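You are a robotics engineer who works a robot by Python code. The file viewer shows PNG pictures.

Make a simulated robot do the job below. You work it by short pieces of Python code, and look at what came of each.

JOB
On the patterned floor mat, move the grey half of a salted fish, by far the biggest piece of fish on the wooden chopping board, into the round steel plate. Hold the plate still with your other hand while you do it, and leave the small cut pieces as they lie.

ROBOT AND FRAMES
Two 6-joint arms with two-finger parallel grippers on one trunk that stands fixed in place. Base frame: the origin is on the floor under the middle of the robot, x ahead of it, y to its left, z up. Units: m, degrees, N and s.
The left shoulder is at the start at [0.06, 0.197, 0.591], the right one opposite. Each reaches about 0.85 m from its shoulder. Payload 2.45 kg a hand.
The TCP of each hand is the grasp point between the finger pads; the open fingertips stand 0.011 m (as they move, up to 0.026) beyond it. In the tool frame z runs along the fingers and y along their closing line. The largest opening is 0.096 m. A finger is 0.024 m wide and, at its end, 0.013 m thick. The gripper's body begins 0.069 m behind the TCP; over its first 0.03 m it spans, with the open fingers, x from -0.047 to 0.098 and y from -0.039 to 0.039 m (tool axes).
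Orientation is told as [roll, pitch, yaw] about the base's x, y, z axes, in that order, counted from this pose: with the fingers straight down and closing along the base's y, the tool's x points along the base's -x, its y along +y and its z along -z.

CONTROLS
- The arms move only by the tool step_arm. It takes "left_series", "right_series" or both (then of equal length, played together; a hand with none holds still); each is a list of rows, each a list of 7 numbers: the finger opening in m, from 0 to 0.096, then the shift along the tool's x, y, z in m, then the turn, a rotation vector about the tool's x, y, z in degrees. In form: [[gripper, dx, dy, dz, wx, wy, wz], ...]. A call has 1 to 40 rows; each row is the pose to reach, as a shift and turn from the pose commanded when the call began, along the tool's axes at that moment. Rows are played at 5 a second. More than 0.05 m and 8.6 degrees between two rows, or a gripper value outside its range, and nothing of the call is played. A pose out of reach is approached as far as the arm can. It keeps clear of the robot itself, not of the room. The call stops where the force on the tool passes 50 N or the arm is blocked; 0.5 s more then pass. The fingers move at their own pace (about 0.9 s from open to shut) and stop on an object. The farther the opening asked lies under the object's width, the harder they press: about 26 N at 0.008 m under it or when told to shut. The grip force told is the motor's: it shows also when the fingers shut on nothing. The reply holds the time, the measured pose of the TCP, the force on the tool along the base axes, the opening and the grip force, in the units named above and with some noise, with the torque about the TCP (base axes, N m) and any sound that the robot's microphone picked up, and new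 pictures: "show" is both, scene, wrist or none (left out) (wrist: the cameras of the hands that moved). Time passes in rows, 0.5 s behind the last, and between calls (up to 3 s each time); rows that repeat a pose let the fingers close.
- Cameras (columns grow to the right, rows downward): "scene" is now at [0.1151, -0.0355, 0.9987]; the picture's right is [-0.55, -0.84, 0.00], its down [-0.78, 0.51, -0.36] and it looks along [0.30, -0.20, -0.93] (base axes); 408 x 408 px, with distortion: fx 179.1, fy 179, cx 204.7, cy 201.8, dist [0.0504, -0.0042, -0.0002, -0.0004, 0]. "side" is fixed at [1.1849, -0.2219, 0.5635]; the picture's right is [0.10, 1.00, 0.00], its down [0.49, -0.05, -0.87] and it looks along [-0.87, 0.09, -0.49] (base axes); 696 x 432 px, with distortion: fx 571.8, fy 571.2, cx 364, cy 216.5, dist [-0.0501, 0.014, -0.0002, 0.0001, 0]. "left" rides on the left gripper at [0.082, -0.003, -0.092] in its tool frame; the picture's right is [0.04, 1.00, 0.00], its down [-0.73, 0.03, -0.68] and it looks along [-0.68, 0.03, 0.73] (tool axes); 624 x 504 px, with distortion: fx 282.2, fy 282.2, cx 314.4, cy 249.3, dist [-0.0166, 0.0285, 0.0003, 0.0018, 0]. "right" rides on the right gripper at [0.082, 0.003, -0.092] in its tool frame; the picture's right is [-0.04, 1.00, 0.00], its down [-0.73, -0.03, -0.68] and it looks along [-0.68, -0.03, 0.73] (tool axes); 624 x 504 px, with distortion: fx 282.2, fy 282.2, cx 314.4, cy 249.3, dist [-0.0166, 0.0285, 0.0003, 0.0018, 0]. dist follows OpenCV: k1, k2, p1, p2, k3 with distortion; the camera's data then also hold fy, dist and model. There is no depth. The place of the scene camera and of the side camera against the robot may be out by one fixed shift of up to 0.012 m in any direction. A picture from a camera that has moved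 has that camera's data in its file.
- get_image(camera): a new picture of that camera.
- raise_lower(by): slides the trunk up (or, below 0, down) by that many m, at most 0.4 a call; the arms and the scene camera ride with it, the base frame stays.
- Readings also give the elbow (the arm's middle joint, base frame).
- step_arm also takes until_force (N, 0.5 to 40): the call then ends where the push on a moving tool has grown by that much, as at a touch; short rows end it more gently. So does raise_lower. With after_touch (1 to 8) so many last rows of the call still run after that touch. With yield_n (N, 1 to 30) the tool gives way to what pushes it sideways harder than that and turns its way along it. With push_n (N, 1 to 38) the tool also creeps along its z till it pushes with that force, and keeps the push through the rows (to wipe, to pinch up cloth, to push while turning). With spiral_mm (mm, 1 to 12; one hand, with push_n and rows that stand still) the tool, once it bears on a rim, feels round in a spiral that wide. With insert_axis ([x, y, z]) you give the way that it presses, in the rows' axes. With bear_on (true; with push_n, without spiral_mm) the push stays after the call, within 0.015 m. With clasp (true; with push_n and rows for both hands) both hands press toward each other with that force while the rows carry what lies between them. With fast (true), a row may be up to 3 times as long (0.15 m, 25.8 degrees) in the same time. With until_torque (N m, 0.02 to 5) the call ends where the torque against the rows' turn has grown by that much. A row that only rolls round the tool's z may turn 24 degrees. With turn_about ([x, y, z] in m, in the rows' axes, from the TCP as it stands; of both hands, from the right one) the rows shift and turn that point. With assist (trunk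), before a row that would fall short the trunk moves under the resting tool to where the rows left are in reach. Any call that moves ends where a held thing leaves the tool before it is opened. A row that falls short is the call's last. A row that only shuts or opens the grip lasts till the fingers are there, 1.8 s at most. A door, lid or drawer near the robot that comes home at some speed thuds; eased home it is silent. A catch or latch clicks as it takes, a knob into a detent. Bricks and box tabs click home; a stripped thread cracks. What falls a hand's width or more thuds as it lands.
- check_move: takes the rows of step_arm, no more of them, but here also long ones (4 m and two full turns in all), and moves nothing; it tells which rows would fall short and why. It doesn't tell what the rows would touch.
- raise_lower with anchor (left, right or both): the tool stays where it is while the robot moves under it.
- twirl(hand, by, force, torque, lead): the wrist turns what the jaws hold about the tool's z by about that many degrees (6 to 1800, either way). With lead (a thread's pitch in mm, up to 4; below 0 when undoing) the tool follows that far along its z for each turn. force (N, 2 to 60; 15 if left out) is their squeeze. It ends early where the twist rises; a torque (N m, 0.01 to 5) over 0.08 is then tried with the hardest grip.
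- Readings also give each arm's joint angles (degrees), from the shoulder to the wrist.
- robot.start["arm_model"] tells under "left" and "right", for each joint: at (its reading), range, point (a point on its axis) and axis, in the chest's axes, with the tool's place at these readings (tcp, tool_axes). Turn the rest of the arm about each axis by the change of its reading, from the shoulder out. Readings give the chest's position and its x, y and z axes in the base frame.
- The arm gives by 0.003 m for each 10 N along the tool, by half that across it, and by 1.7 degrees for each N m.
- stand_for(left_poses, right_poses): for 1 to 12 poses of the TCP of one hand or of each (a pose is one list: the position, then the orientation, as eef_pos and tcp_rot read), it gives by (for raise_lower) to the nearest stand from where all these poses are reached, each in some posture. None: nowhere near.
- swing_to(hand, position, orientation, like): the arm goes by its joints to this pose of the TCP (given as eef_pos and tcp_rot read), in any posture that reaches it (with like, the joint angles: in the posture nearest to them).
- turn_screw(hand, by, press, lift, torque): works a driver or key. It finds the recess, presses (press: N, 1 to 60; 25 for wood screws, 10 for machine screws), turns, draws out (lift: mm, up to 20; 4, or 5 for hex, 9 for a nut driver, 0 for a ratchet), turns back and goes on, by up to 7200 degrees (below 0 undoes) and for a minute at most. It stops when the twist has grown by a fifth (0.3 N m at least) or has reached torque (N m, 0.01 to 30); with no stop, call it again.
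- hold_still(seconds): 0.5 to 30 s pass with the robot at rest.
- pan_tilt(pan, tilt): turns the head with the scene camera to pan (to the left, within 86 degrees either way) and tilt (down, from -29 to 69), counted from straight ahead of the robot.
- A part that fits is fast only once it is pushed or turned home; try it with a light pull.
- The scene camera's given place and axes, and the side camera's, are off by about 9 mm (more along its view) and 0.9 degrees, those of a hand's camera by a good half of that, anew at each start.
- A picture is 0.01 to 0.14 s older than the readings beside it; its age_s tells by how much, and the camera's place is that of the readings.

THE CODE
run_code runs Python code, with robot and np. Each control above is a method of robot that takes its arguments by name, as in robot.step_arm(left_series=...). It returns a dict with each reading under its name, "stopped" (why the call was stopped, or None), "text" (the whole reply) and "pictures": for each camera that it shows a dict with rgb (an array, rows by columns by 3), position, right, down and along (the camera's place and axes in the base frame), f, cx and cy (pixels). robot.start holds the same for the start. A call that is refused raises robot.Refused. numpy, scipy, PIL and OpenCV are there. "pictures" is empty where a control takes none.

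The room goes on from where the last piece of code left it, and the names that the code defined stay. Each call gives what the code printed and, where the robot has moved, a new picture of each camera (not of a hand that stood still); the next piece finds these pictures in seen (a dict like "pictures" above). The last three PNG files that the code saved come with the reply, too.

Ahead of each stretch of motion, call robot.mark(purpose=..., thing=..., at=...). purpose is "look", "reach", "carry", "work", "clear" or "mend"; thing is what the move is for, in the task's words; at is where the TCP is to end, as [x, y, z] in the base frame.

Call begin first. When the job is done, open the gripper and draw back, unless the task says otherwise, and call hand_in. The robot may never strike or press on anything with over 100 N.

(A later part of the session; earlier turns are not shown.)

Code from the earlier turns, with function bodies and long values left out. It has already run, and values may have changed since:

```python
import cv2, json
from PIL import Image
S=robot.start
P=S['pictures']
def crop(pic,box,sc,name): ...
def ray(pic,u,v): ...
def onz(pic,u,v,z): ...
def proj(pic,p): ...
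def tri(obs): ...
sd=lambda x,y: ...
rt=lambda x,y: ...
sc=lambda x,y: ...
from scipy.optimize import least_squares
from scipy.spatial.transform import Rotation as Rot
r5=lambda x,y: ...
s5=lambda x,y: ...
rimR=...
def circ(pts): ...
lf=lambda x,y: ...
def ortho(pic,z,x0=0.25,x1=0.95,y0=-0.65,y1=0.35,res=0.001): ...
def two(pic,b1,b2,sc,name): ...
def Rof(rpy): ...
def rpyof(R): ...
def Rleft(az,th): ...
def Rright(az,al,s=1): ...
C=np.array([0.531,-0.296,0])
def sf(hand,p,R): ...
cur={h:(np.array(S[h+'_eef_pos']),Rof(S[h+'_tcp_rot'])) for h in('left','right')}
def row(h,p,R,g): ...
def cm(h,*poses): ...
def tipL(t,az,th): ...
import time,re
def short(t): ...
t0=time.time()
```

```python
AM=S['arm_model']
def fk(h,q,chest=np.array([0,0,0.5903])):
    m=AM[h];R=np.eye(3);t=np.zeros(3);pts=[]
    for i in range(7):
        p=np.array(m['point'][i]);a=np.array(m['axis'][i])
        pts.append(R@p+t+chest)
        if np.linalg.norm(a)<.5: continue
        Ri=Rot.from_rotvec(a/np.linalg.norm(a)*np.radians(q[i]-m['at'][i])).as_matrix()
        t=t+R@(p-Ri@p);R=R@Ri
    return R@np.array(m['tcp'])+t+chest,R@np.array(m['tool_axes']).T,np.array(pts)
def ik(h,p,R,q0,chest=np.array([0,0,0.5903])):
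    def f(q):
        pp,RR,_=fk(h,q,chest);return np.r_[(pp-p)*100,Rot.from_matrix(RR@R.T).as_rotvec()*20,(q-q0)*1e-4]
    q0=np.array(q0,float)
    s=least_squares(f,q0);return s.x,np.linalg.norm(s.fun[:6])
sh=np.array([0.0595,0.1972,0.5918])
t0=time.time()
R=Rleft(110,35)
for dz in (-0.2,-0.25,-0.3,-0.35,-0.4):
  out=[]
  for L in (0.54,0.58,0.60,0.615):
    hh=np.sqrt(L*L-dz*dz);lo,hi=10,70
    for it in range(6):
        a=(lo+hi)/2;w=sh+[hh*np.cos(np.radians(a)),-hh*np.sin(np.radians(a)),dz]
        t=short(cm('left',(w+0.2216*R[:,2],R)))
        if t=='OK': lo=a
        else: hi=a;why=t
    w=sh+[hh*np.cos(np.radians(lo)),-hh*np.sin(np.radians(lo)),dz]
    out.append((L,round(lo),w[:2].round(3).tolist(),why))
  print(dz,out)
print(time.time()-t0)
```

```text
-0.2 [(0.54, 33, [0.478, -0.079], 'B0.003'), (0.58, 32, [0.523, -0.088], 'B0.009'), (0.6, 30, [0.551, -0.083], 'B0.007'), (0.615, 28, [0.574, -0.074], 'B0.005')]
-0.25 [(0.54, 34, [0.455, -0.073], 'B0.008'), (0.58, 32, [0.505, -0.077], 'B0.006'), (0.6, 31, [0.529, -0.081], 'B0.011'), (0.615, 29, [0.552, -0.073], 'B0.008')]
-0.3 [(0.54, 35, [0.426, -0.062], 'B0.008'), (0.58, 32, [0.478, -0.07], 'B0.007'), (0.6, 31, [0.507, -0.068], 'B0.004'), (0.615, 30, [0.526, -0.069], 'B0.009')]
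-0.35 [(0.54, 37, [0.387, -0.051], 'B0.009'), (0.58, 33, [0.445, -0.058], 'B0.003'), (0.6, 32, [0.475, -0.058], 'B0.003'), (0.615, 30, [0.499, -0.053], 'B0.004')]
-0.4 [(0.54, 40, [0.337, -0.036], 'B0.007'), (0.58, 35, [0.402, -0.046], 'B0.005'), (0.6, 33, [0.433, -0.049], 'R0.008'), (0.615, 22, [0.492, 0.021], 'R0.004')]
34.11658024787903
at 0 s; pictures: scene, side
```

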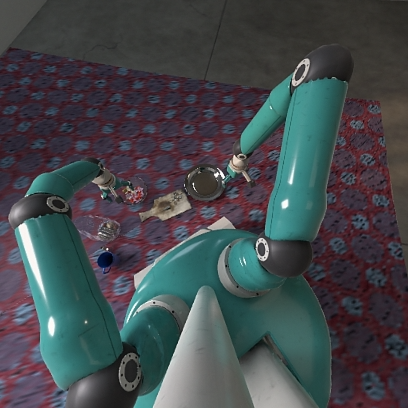

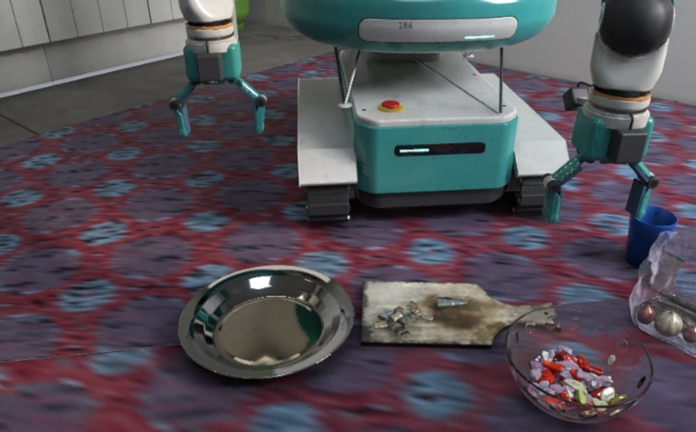

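```python
pad={'right':([(388,130),(487,402),(128,660),(288,925)],[(708,80),(630,365),(1038,620),(878,890)],160,415),
     'left':([(410,60),(497,362),(80,645),(250,932)],[(728,97),(614,392),(1055,695),(868,955)],140,410)}
padpx={h:np.array([(v[2]+x/7-.5,200+y/7-.5) for x,y in v[0]]+[(v[3]+(x-560)/7-.5,200+y/7-.5) for x,y in v[1]]) for h,v in pad.items()}
NOM={}
for h,sy in (('right',1),('left',-1)):
    R=Rof(S[h+'_tcp_rot']);A=R.T@np.c_[P[h]['right'],P[h]['down'],P[h]['along']]
    U,_,Vt=np.linalg.svd(A);NOM[h]=(np.array([0.082,0.003*sy,-0.092]),U@Vt)
def mk(pic,pos,A):
    d=dict(pic);d['position']=pos;d['right'],d['down'],d['along']=A.T;return d
def toolcam(h,x): return mk(P[h],NOM[h][0]+x[:3],Rot.from_rotvec(x[3:6]).as_matrix()@NOM[h][1])
def padres(x):
    w,L,zt,ho=x[12:16];r=[]
    pts=np.array([[sx*w,sy*ho,z] for sy in(-1,1) for z in (zt,zt-L) for sx in(1,-1)])
    for i,h in enumerate(('right','left')):
        xx=x[6*i:6*i+6]
        r+=[((proj(toolcam(h,xx),pts)-padpx[h])/0.6).ravel(),xx[:3]/0.003,xx[3:]/np.radians(0.35)]
    r.append([(w-0.0115)/0.001,(zt-0.011)/0.0005,(ho-0.048)/0.0003])
    return np.concatenate(r)
s=least_squares(padres,np.r_[np.zeros(12),0.012,0.04,0.011,0.048]);X=s.x
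print(X[:3],np.degrees(X[3:6]),X[6:9],np.degrees(X[9:12]),X[12:]);print(s.fun.round(1))
CAL={'right':X[:6],'left':X[6:12]}
def toolpose_from_pic(h,pic):
    A=np.c_[pic['right'],pic['down'],pic['along']];R=A@NOM[h][1].T
    return pic['position']-R@NOM[h][0],R
def cal(h,pic,x=None):
    x=CAL[h] if x is None else x
    p,R=toolpose_from_pic(h,pic)
    return mk(pic,p+R@(NOM[h][0]+x[:3]),R@Rot.from_rotvec(x[3:6]).as_matrix()@NOM[h][1])
PR,PL=cal('right',P['right']),cal('left',P['left'])
print(tri([(PL,*lf(622,256)[1:]),(PR,*rt(697,700)[1:])]))
for z in (0.025,0.03,0.035,0.04): print(z,circ(np.array([onz(PR,u,v,z) for u,v in rimR])))
```

```text
[-0.0008 -0.004   0.0012] [ 0.1555  1.2447 -0.0503] [-0.0052 -0.0002  0.0074] [-0.2668  0.5981  0.5231] [0.0114 0.0429 0.0108 0.0483]
[-0.6 -0.3 -3.  -1.9  2.3  0.6  0.2  1.8  2.7 -0.3  1.8 -2.1 -2.6 -1.2
 -0.8  2.5 -0.3 -1.3  0.4  0.4  3.6 -0.1 -1.6  0.3 -1.9 -2.2  2.  -0.5
  0.5  1.5  1.   1.2  2.3 -1.7 -0.6 -2.2 -2.   3.3 -1.7 -0.1  2.5 -0.8
  1.7  1.5 -0.1 -0.5  0.9]
(array([0.5997, 0.0101, 0.0069]), [0.0016, 0.0016])
0.025 (array([ 0.528 , -0.2989]), np.float64(0.1233), np.float64(0.0007))
0.03 (array([ 0.5243, -0.2998]), np.float64(0.1214), np.float64(0.0007))
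0.035 (array([ 0.5206, -0.3007]), np.float64(0.1195), np.float64(0.0006))
0.04 (array([ 0.5169, -0.3016]), np.float64(0.1176), np.float64(0.0006))
at 0 s; pictures: none, as the robot has not moved
```

```python
robot.mark(purpose="reach",thing="steel plate and grey half of the salted fish",at=[0.369,-0.355,0.192])
r=robot.raise_lower(by=-0.065)
print(r['text'])
```

```text
clock: 1.4
left_eef_pos: [0.6112, 0.1123, 0.1599]
left_tcp_rot: [0.0, 0.0, 0.0]
left_contact_force: [-0.8, -0.2, -0.8]
left_torque: [-0.01, 0.01, 0.01]
left_grip_width: 0.0959
left_gripper_force: 0.0
left_joint angles: [-3.3, 79.6, 0.0, 58.6, -28.2, 46.5, 23.7]
left_elbow: [0.3944, 0.187, 0.5585]
right_eef_pos: [0.3691, -0.3562, 0.1917]
right_tcp_rot: [0.0, 0.1, 0.1]
right_contact_force: [-1.6, 0.6, -0.2]
right_torque: [-0.02, -0.04, 0.01]
right_grip_width: 0.0962
right_gripper_force: 0.0
right_joint angles: [31.1, 43.7, 0.0, 121.9, -77.8, 17.5, 44.5]
right_elbow: [0.2809, -0.3964, 0.6846]
trunk travel left (down, up): [-0.001, 0.589]
chest position: [-0.0005, -0.0006, 0.5245]
chest axes: [[1.0, -0.0002, -0.0009], [0.0002, 1.0, 0.0001], [0.0009, -0.0001, 1.0]]
head pan, tilt: [-33.1, 68.8]
at 1 s; pictures: scene, right, left, side
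```

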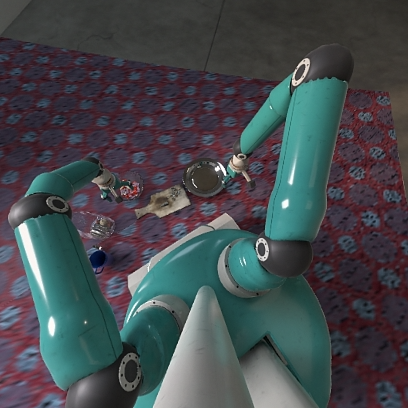

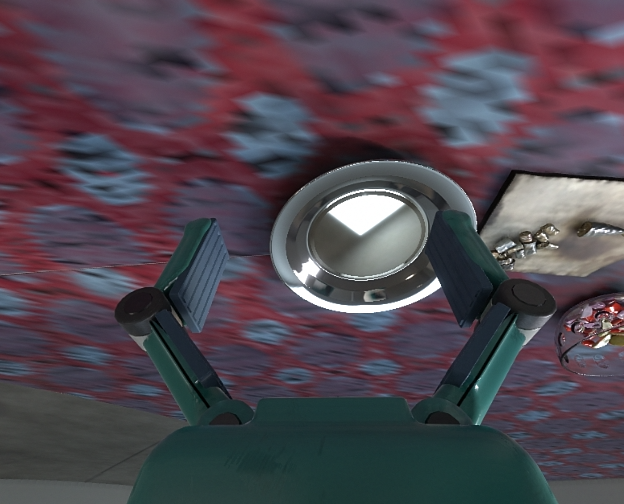

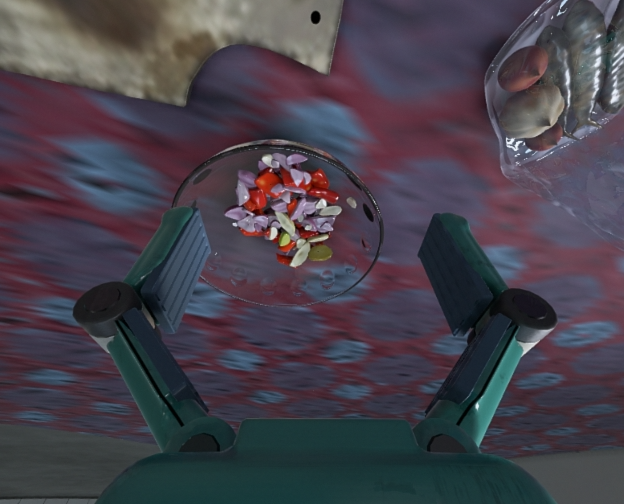

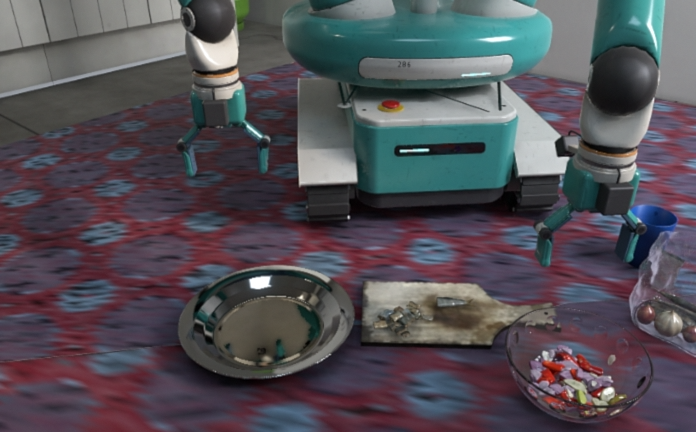

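```python
P1=dict(seen);r1=r
def upd(r,hands=('left','right')):
    for h in hands: cur[h]=(np.array(r[h+'_eef_pos']),Rof(r[h+'_tcp_rot']))
cur={'left':(np.array([0.6115,0.1116,0.160]),Rof([0,0,0])),'right':(np.array([0.3693,-0.356,0.192]),Rof([0,0,0]))}
for th in (45,50,55,60):
    print('pick',th,short(cm('left',tipL([0.52,-0.02,0.08],83,th),tipL([0.513,-0.035,0.028],83,th))))
pre=[tipL([0.52,-0.02,0.08],83,52),tipL([0.51,-0.15,0.09],100,52)]
C=np.array([0.526,-0.298,0])
for th in (48,52,56,60):
  out=[]
  for az in (98,104,110,118):
    u=np.array([np.cos(np.radians(az)),np.sin(np.radians(az)),0])
    lo,hi=0.02,0.1;why=''
    for it in range(5):
        m=(lo+hi)/2;t=short(cm('left',*pre,tipL(C+u*m+[0,0,0.03],az,th)))
        if t=='OK':hi=m
        else: lo=m;why=t
    out.append((az,round(hi,3),why))
  print(th,out)
for az in (25,35,45,55):
    u=np.array([np.cos(np.radians(az)),np.sin(np.radians(az)),0])
    print('right',az,[(al,short(cm('right',(C-u*0.17+[0,0,0.06],Rright(az,al)),(C-u*0.128+[0,0,0.036],Rright(az,al))))) for al in (20,27,35)])
```

```text
pick 45 OK
pick 50 OK
pick 55 OK
pick 60 OK
48 [(98, 0.05, 'B0.004'), (104, 0.053, 'B0.005'), (110, 0.065, 'B0.003'), (118, 0.09, 'B0.004')]
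52 [(98, 0.042, 'B0.004'), (104, 0.045, 'B0.004'), (110, 0.055, 'B0.004'), (118, 0.082, 'B0.003')]
56 [(98, 0.04, 'B0.004'), (104, 0.038, 'B0.006'), (110, 0.045, 'B0.005'), (118, 0.073, 'B0.003')]
60 [(98, 0.045, 'R0.004'), (104, 0.035, 'B0.004'), (110, 0.04, 'B0.004'), (118, 0.062, 'B0.004')]
right 25 [(20, 'R0.107'), (27, 'OK'), (35, 'OK')]
right 35 [(20, 'R0.111'), (27, 'OK'), (35, 'OK')]
right 45 [(20, 'OK'), (27, 'OK'), (35, 'OK')]
right 55 [(20, 'OK'), (27, 'OK'), (35, 'OK')]
at 1 s; pictures: scene, side
```

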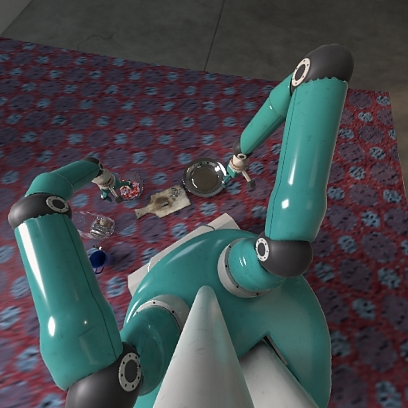

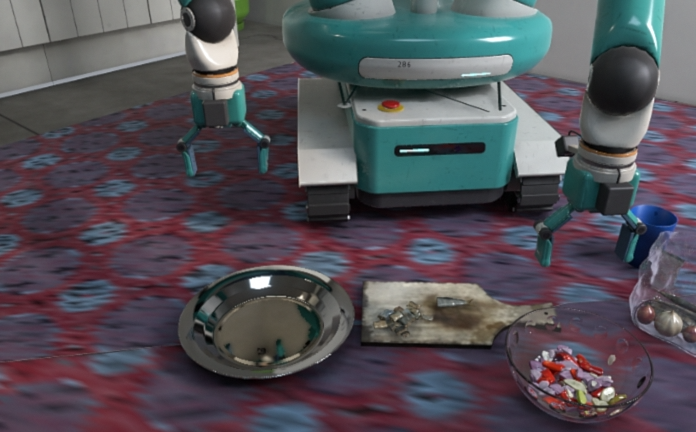

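```python
from scipy.spatial.transform import Slerp
from scipy.interpolate import PchipInterpolator
grip={'left':0.096,'right':0.096}
CH=np.array([0,0,0.525])
def path(h,wps,n,g=None,ts=None,ease=True):
    poses=[cur[h]]+list(wps)
    if ts is None:
        d=[np.linalg.norm(b[0]-a[0])+0.15*Rot.from_matrix(a[1].T@b[1]).magnitude()+1e-6 for a,b in zip(poses,poses[1:])]
        ts=np.r_[0,np.cumsum(d)]/sum(d);ts[-1]=1
    pi=PchipInterpolator(ts,np.array([p for p,_ in poses]));sl=Slerp(ts,Rot.from_matrix([R for _,R in poses]))
    g=grip[h] if g is None else g;out=[]
    for i in range(1,n+1):
        s=i/n;s=min(1,(1-np.cos(np.pi*s))/2) if ease else s
        out.append((pi(s),sl(s).as_matrix(),grip[h]+(g-grip[h])*min(1,2*i/n)))
    return out
def rows(h,pa): return [row(h,*x) for x in pa]
def go(kw={},**pa):
    r=robot.step_arm(**{h+'_series':rows(h,x) for h,x in pa.items()},**kw)
    for h,x in pa.items():
        grip[h]=x[-1][2]
        if r['stopped'] or kw.get('yield_n') or kw.get('push_n'): upd(r,[h])
        else: cur[h]=(x[-1][0],x[-1][1])
    print(r['text']);return r
def jpath(h,pa,q):
    for i,(p,R,g) in enumerate(pa):
        q,e=ik(h,p,R,q,CH)
        if i%2==1: print(h,i,q.round(0),round(e,2),fk(h,q,CH)[2][5].round(3))
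uR=np.array([np.cos(np.radians(47)),np.sin(np.radians(47)),0])
paR=path('right',[(C-uR*0.18+[0,0,0.075],Rright(47,27))],20,0.028)
paL=path('left',[tipL([0.513,-0.018,0.09],83,54)],20,0.045)
jpath('right',paR,np.array(r1['right_joint angles']));jpath('left',paL,np.array(r1['left_joint angles']))
print(robot.check_move(left_series=rows('left',paL),right_series=rows('right',paR))['text'])
Image.fromarray(ortho(P1['scene'],0.04,x0=0.1,x1=0.9,y0=-0.6,y1=0.55)).save('a.png')
```

```text
right 1 [ 32.  44.  -0. 121. -76.  16.  43.] 0.0 [ 0.368 -0.363  0.411]
right 3 [ 36.  45.  -0. 119. -63.  12.  29.] 0.0 [ 0.363 -0.385  0.401]
right 5 [ 41.  47.   0. 115. -16.   9. -18.] 0.0 [ 0.354 -0.417  0.384]
right 7 [ 47.  51.   0. 109.  30.  15. -64.] 0.0 [ 0.341 -0.455  0.357]
right 9 [ 53.  56.   0. 102.  44.  25. -77.] 0.0 [ 0.325 -0.493  0.321]
right 11 [ 58.  62.  -0.  93.  50.  37. -79.] 0.0 [ 0.308 -0.526  0.281]
right 13 [ 62.  69.  -0.  84.  52.  47. -78.] 0.0 [ 0.291 -0.549  0.24 ]
right 15 [ 64.  75.  -0.  76.  54.  56. -75.] 0.0 [ 0.279 -0.564  0.206]
right 17 [ 66.  79.  -0.  70.  56.  61. -73.] 0.0 [ 0.271 -0.572  0.184]
right 19 [ 66.  80.  -0.  67.  56.  63. -72.] 0.0 [ 0.269 -0.574  0.176]
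left 1 [ -3.  81.   0.  57. -26.  48.  24.] 0.0 [0.613 0.113 0.38 ]
left 3 [ -2.  82.   0.  55. -21.  50.  25.] 0.0 [0.618 0.116 0.375]
left 5 [ -1.  84.   0.  52. -13.  54.  27.] 0.0 [0.622 0.124 0.365]
left 7 [ 0. 86.  0. 49. -4. 56. 31.] 0.0 [0.622 0.136 0.349]
left 9 [ 3. 87.  0. 50.  6. 57. 35.] 0.0 [0.615 0.15  0.327]
left 11 [ 5. 88.  0. 53. 16. 55. 38.] 0.0 [0.6   0.163 0.3  ]
left 13 [ 7. 89.  0. 58. 27. 52. 39.] 0.0 [0.579 0.173 0.275]
left 15 [ 9. 89.  0. 62. 36. 50. 38.] 0.0 [0.558 0.178 0.253]
left 17 [10. 90.  0. 65. 43. 48. 37.] 0.0 [0.543 0.18  0.24 ]
left 19 [10. 90.  0. 66. 46. 48. 36.] 0.0 [0.537 0.18  0.235]
every row is in reach
at 1 s; pictures: scene, side, a.png
```

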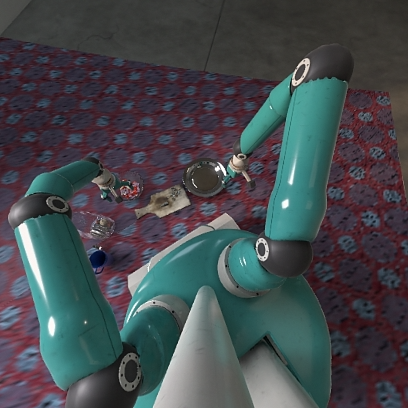

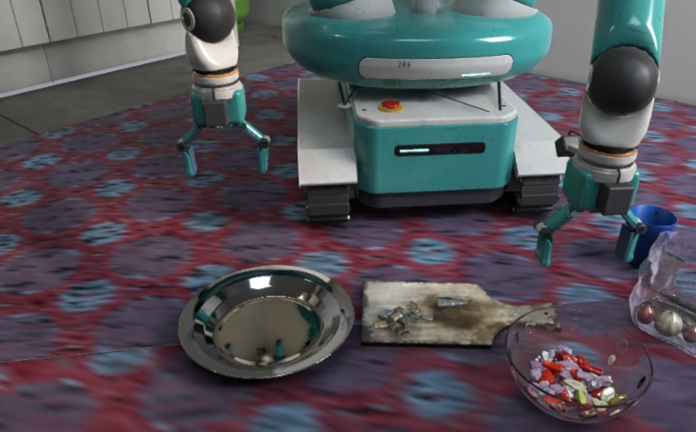

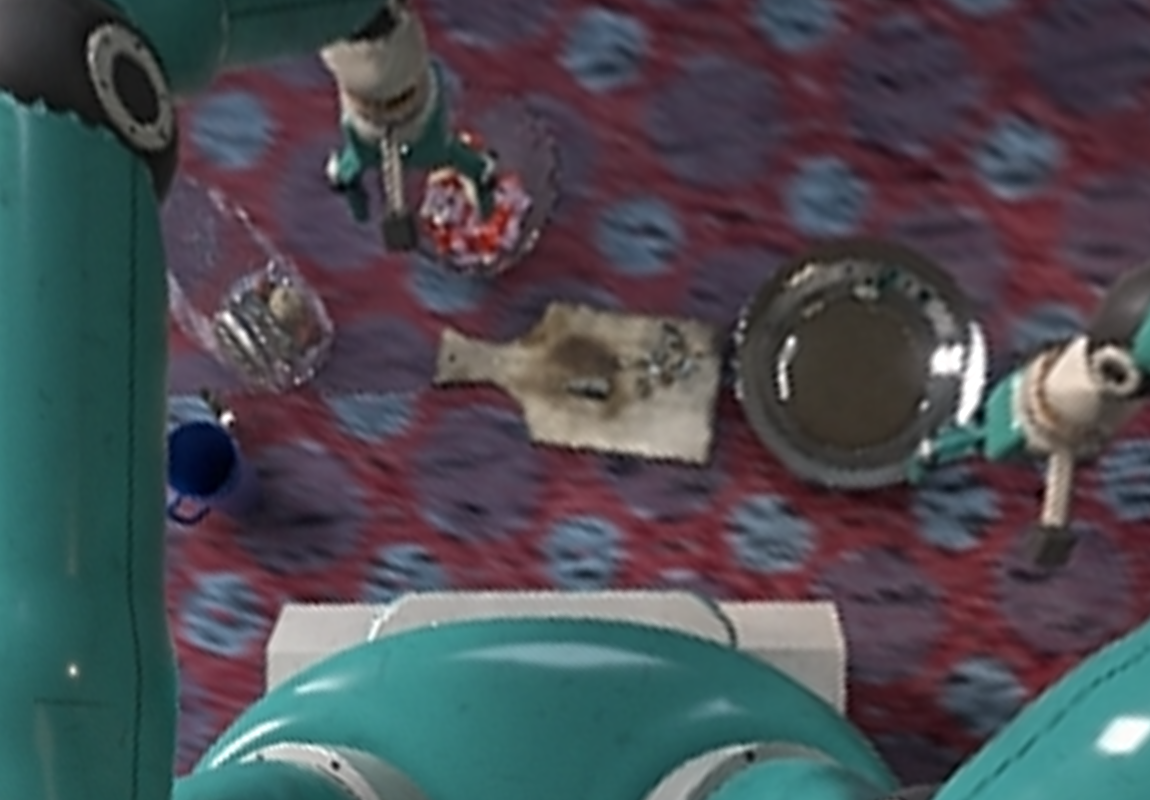

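```python
n=22
paR=path('right',[(C-uR*0.18+[0,0,0.075],Rright(47,27))],n,0.028)
ss=(1-np.cos(np.pi*np.arange(1,n+1)/n))/2
ax=np.array([0.68,0.73,0])
paR=[(p,Rot.from_rotvec(ax*np.radians(11)*np.sin(np.pi*s**0.7)).as_matrix()@R,g) for (p,R,g),s in zip(paR,ss)]
paL=path('left',[tipL([0.513,-0.018,0.09],83,54)],n,0.045)
jpath('right',paR,np.array(r1['right_joint angles']))
t=robot.check_move(left_series=rows('left',paL),right_series=rows('right',paR))['text'];print(t)
if 'every row' in t:
    robot.mark(purpose="reach",thing="rim of the steel plate (right hand) and the fish half (left hand)",at=[float(x) for x in paR[-1][0]])
    r2=go(left=paL,right=paR)
```

```text
right 1 [ 32.  44.   0. 119. -64.  17.  30.] 0.0 [ 0.374 -0.368  0.411]
right 3 [ 35.  46.   0. 115. -37.  18.   3.] 0.0 [ 0.38  -0.395  0.402]
right 5 [ 40.  49.   0. 109. -11.  22. -22.] 0.0 [ 0.381 -0.43   0.385]
right 7 [ 45.  52.   0. 102.   7.  28. -38.] 0.0 [ 0.375 -0.467  0.36 ]
right 9 [ 50.  56.   0.  96.  22.  34. -50.] 0.0 [ 0.36  -0.501  0.331]
right 11 [ 54.  61.   0.  90.  33.  40. -59.] 0.0 [ 0.338 -0.528  0.297]
right 13 [ 59.  66.   0.  84.  43.  46. -66.] 0.0 [ 0.315 -0.548  0.262]
right 15 [ 62.  71.   0.  79.  49.  52. -70.] 0.0 [ 0.295 -0.561  0.229]
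right 17 [ 64.  76.   0.  73.  53.  58. -72.] 0.0 [ 0.28  -0.569  0.201]
right 19 [ 66.  79.   0.  69.  56.  61. -72.] 0.0 [ 0.271 -0.573  0.182]
right 21 [ 66.  80.   0.  67.  56.  63. -72.] 0.0 [ 0.269 -0.574  0.176]
every row is in reach
clock: 6.6
left_eef_pos: [0.5156, 0.0012, 0.1054]
left_tcp_rot: [-0.4, 53.9, 82.7]
left_contact_force: [0.2, 0.5, -0.2]
left_torque: [0.0, 0.0, 0.01]
left_grip_width: 0.0453
left_gripper_force: 0.0
left_joint angles: [9.8, 89.2, 0.0, 66.8, 46.1, 47.1, 35.3]
left_elbow: [0.3883, 0.2426, 0.4744]
right_eef_pos: [0.4041, -0.4296, 0.0757]
right_tcp_rot: [62.8, 0.2, -43.0]
right_contact_force: [0.1, 0.3, 0.1]
right_torque: [-0.02, -0.06, 0.03]
right_grip_width: 0.028
right_gripper_force: 0.1
right_joint angles: [66.2, 79.7, 0.0, 68.0, 56.2, 62.7, -71.9]
right_elbow: [0.1975, -0.4955, 0.4415]
left joints allow a turn about the tool's z of: [200.0, -130.0]
right joints allow a turn about the tool's z of: [240.0, -100.0]
trunk travel left (down, up): [-0.001, 0.589]
chest position: [-0.0007, -0.0006, 0.5245]
chest axes: [[1.0, -0.0001, -0.0006], [0.0001, 1.0, 0.0001], [0.0006, -0.0001, 1.0]]
head pan, tilt: [-33.1, 68.8]
at 7 s; pictures: scene, right, left, side
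```

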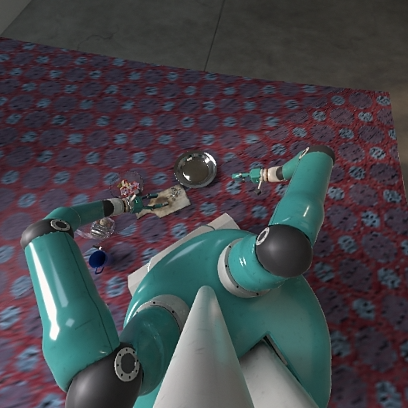

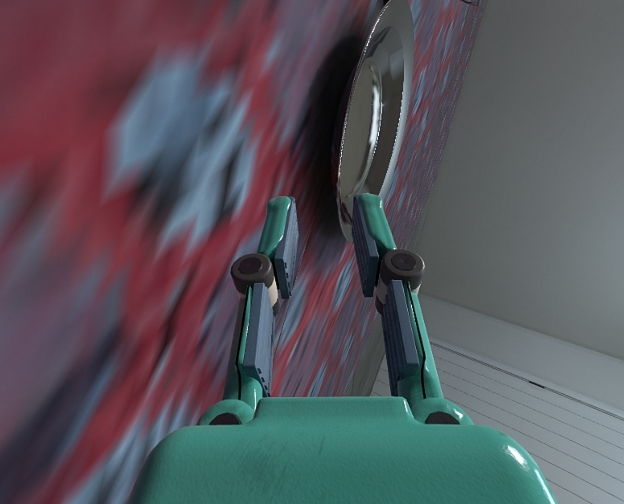

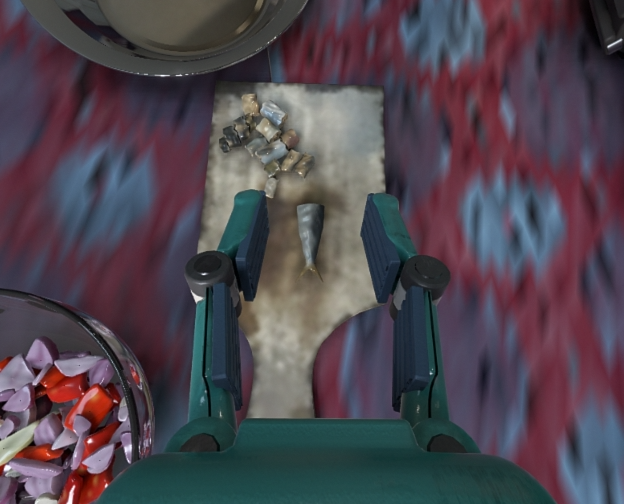

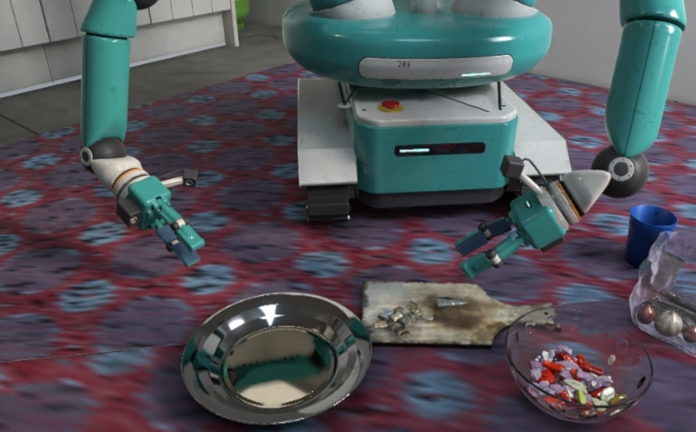

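```python
P2=dict(seen)
# clearance of the right hand's planned path to the old plate
mn=[]
for p,R,g in paR:
    pts=np.array([[sx*0.014,sy*(g/2+t),z] for sx in(-1,1) for sy in(-1,1) for t,z in((0.013,0.026),(0.025,-0.025))]+[[0.1,0,-0.07],[-0.047,0,-0.07]])
    W=p+pts@R.T;rr=np.linalg.norm(W[:,:2]-C[:2],axis=1)
    mn.append(np.min(np.hypot(np.maximum(rr-0.123,0),np.maximum(W[:,2]-0.037,0))))
print(np.round(mn,3))
q=robot.get_image(camera='side')['pictures']['side']
crop(q,(165,270,395,432),5,'a.png')
crop(P2['left'],(0,0,400,300),3,'b.png')
crop(P2['right'],(300,0,450,260),4,'c.png')
```

```text
[0.131 0.13  0.129 0.126 0.119 0.112 0.104 0.097 0.089 0.082 0.075 0.068
 0.062 0.057 0.053 0.05  0.048 0.047 0.047 0.047 0.047 0.047]
at 7 s; pictures: a.png, b.png, c.png
```

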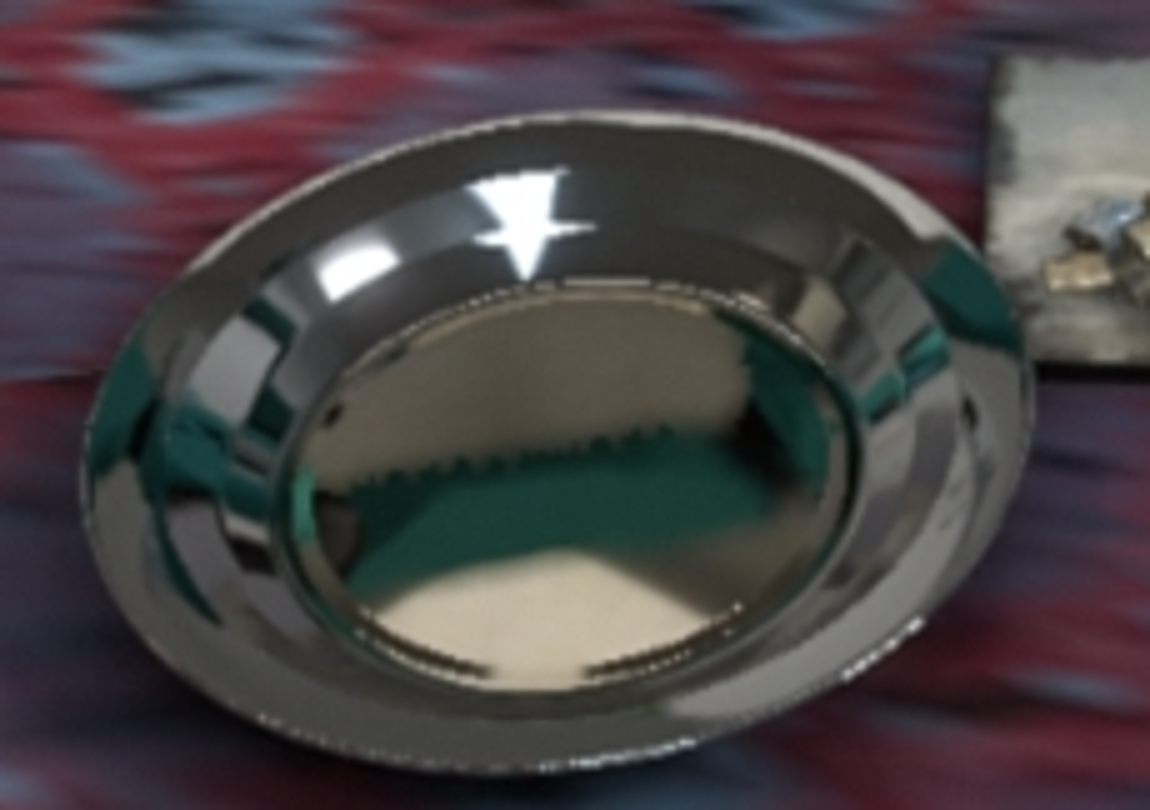

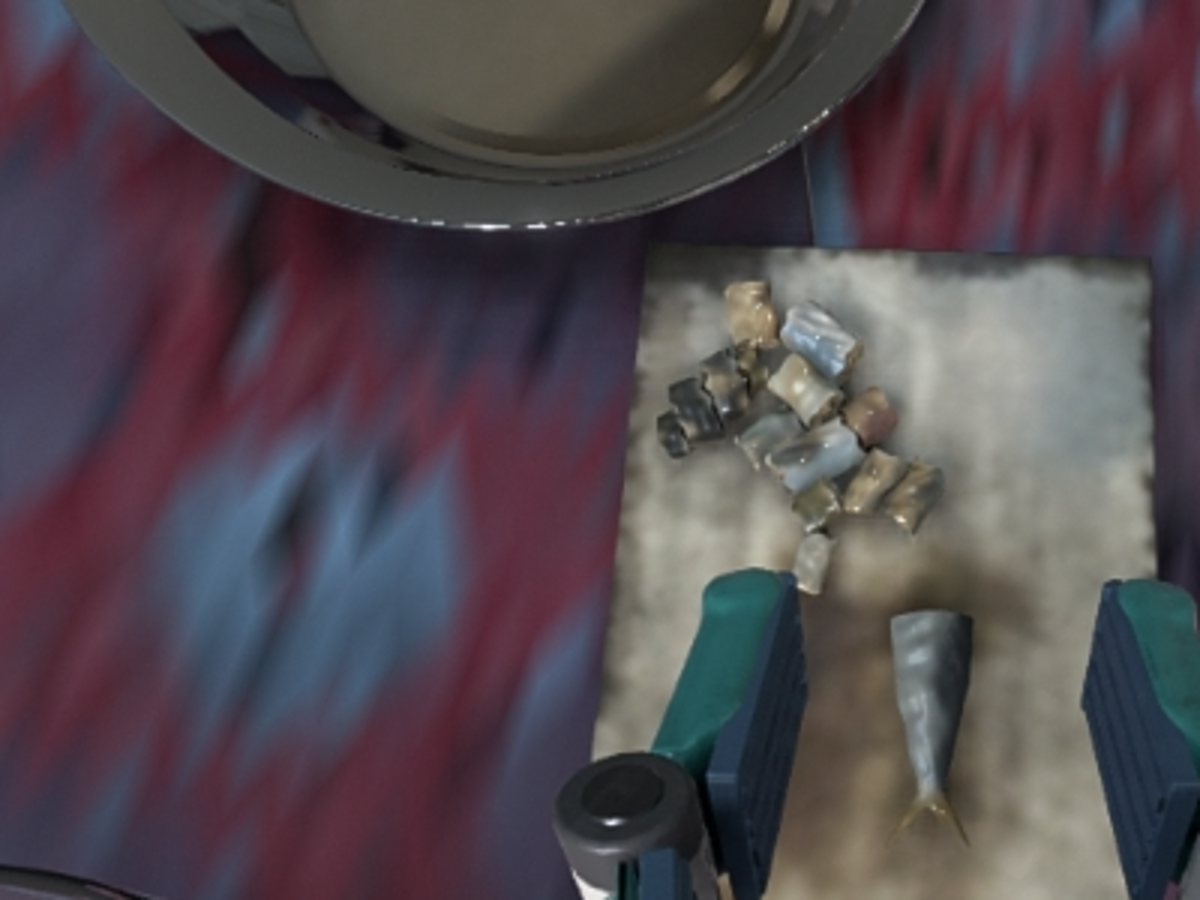

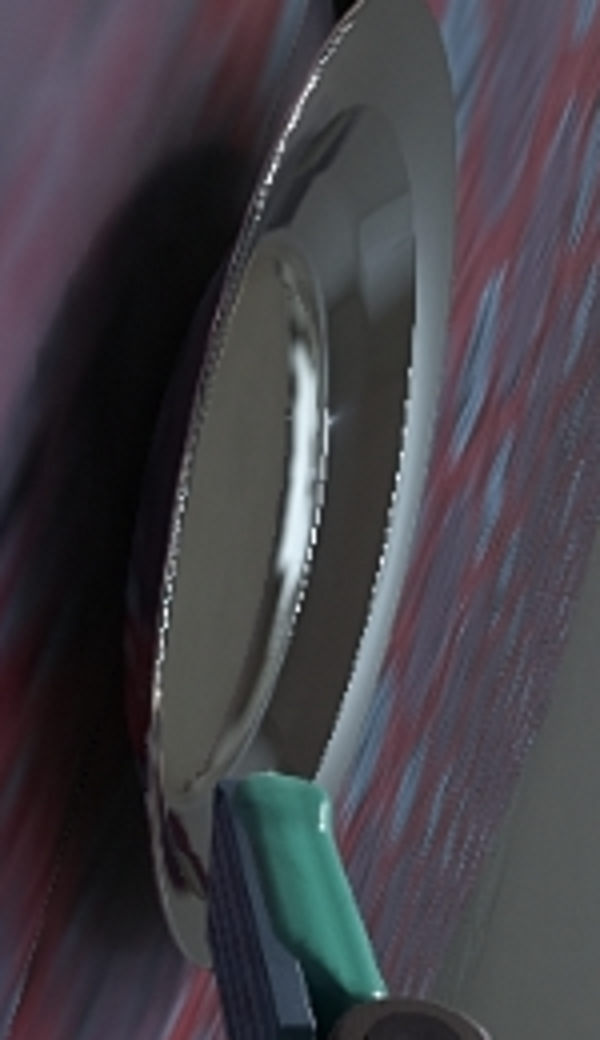

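```python
views={'R0':('right',P['right']),'R1':('right',P1['right']),'R2':('right',P2['right']),
       'L0':('left',P['left']),'L1':('left',P1['left']),'L2':('left',P2['left']),
       'S0':('side',P['side']),'S2':('side',P2['side']),'C0':('scene',P['scene']),'C1':('scene',P1['scene']),'C2':('scene',P2['scene'])}
CAL['side']=np.zeros(6);CAL['scene']=np.zeros(6)
def camv(name,cals=None):
    cals=cals or CAL;h,pic=views[name];x=cals[h]
    if h in('left','right'): return cal(h,pic,x)
    return mk(pic,pic['position']+x[:3],Rot.from_rotvec(x[3:]).as_matrix()@np.c_[pic['right'],pic['down'],pic['along']])
def matches(pairs,zm=0.003,W=40,SR=28,thr=0.88):
    O={}
    for n in set(sum(map(list,pairs),[])):
        o=ortho(camv(n),zm,x0=0.25,x1=0.95,y0=-0.7,y1=0.35).astype('f4')
        valid=o.sum(2)>0
        o=cv2.GaussianBlur(o,(0,0),2);s=o.sum(2)+15
        O[n]=(np.dstack([(o[...,0]-o[...,1])/s*3,np.log(s)*0.6]).astype('f4'),valid)
    out=[]
    for a,b in pairs:
        k=0
        for i in range(W+SR,700-W-SR,35):
            for j in range(W+SR,1050-W-SR,35):
                if not O[a][1][i-W:i+W,j-W:j+W].all() or not O[b][1][i-W-8:i+W+8,j-W-8:j+W+8].all(): continue
                T=O[a][0][i-W:i+W,j-W:j+W]
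                if T[...,0].std()<0.2: continue
                m=cv2.matchTemplate(O[b][0][i-W-SR:i+W+SR,j-W-SR:j+W+SR],T,cv2.TM_CCOEFF_NORMED)
                y,x=np.unravel_index(m.argmax(),m.shape)
                if m[y,x]<thr or min(x,y)==0 or max(x,y)==2*SR: continue
                dx=0.5*(m[y,x-1]-m[y,x+1])/(m[y,x-1]-2*m[y,x]+m[y,x+1]);dy=0.5*(m[y-1,x]-m[y+1,x])/(m[y-1,x]-2*m[y,x]+m[y+1,x])
                pa=np.array([0.95-i*.001,0.35-j*.001,zm]);pb=pa-np.array([y+dy-SR,x+dx-SR,0])*.001
                out.append((a,b,proj(camv(a),pa)[0],proj(camv(b),pb)[0]));k+=1
        print(a,b,k,end='; ')
    return out
M=matches([('R0','R1'),('R0','S0'),('R1','S0'),('R0','L0'),('R0','L2'),('R1','L2'),('L0','L1'),('L0','S0'),('L2','S2'),('L0','L2'),('R2','R0'),('R2','R1'),('R0','C2'),('L0','C2'),('L2','C2'),('S2','C2'),('C0','C2')])
```

```text
R0 R1 124; R0 S0 33; R1 S0 28; R0 L0 4; R0 L2 5; R1 L2 2; L0 L1 53; L0 S0 8; L2 S2 26; L0 L2 9; R2 R0 16; R2 R1 15; R0 C2 21; L0 C2 37; L2 C2 31; S2 C2 69; C0 C2 143;
at 7 s; pictures: none, as the robot has not moved
```

```python
two(P2['right'],(245,185,315,305),(340,185,410,305),8,'a.png')
two(P2['left'],(215,185,285,305),(350,185,420,305),8,'b.png')
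crop(P1['right'],(470,160,624,290),7,'c.png')
```

```text
at 7 s; pictures: a.png, b.png, c.png
```

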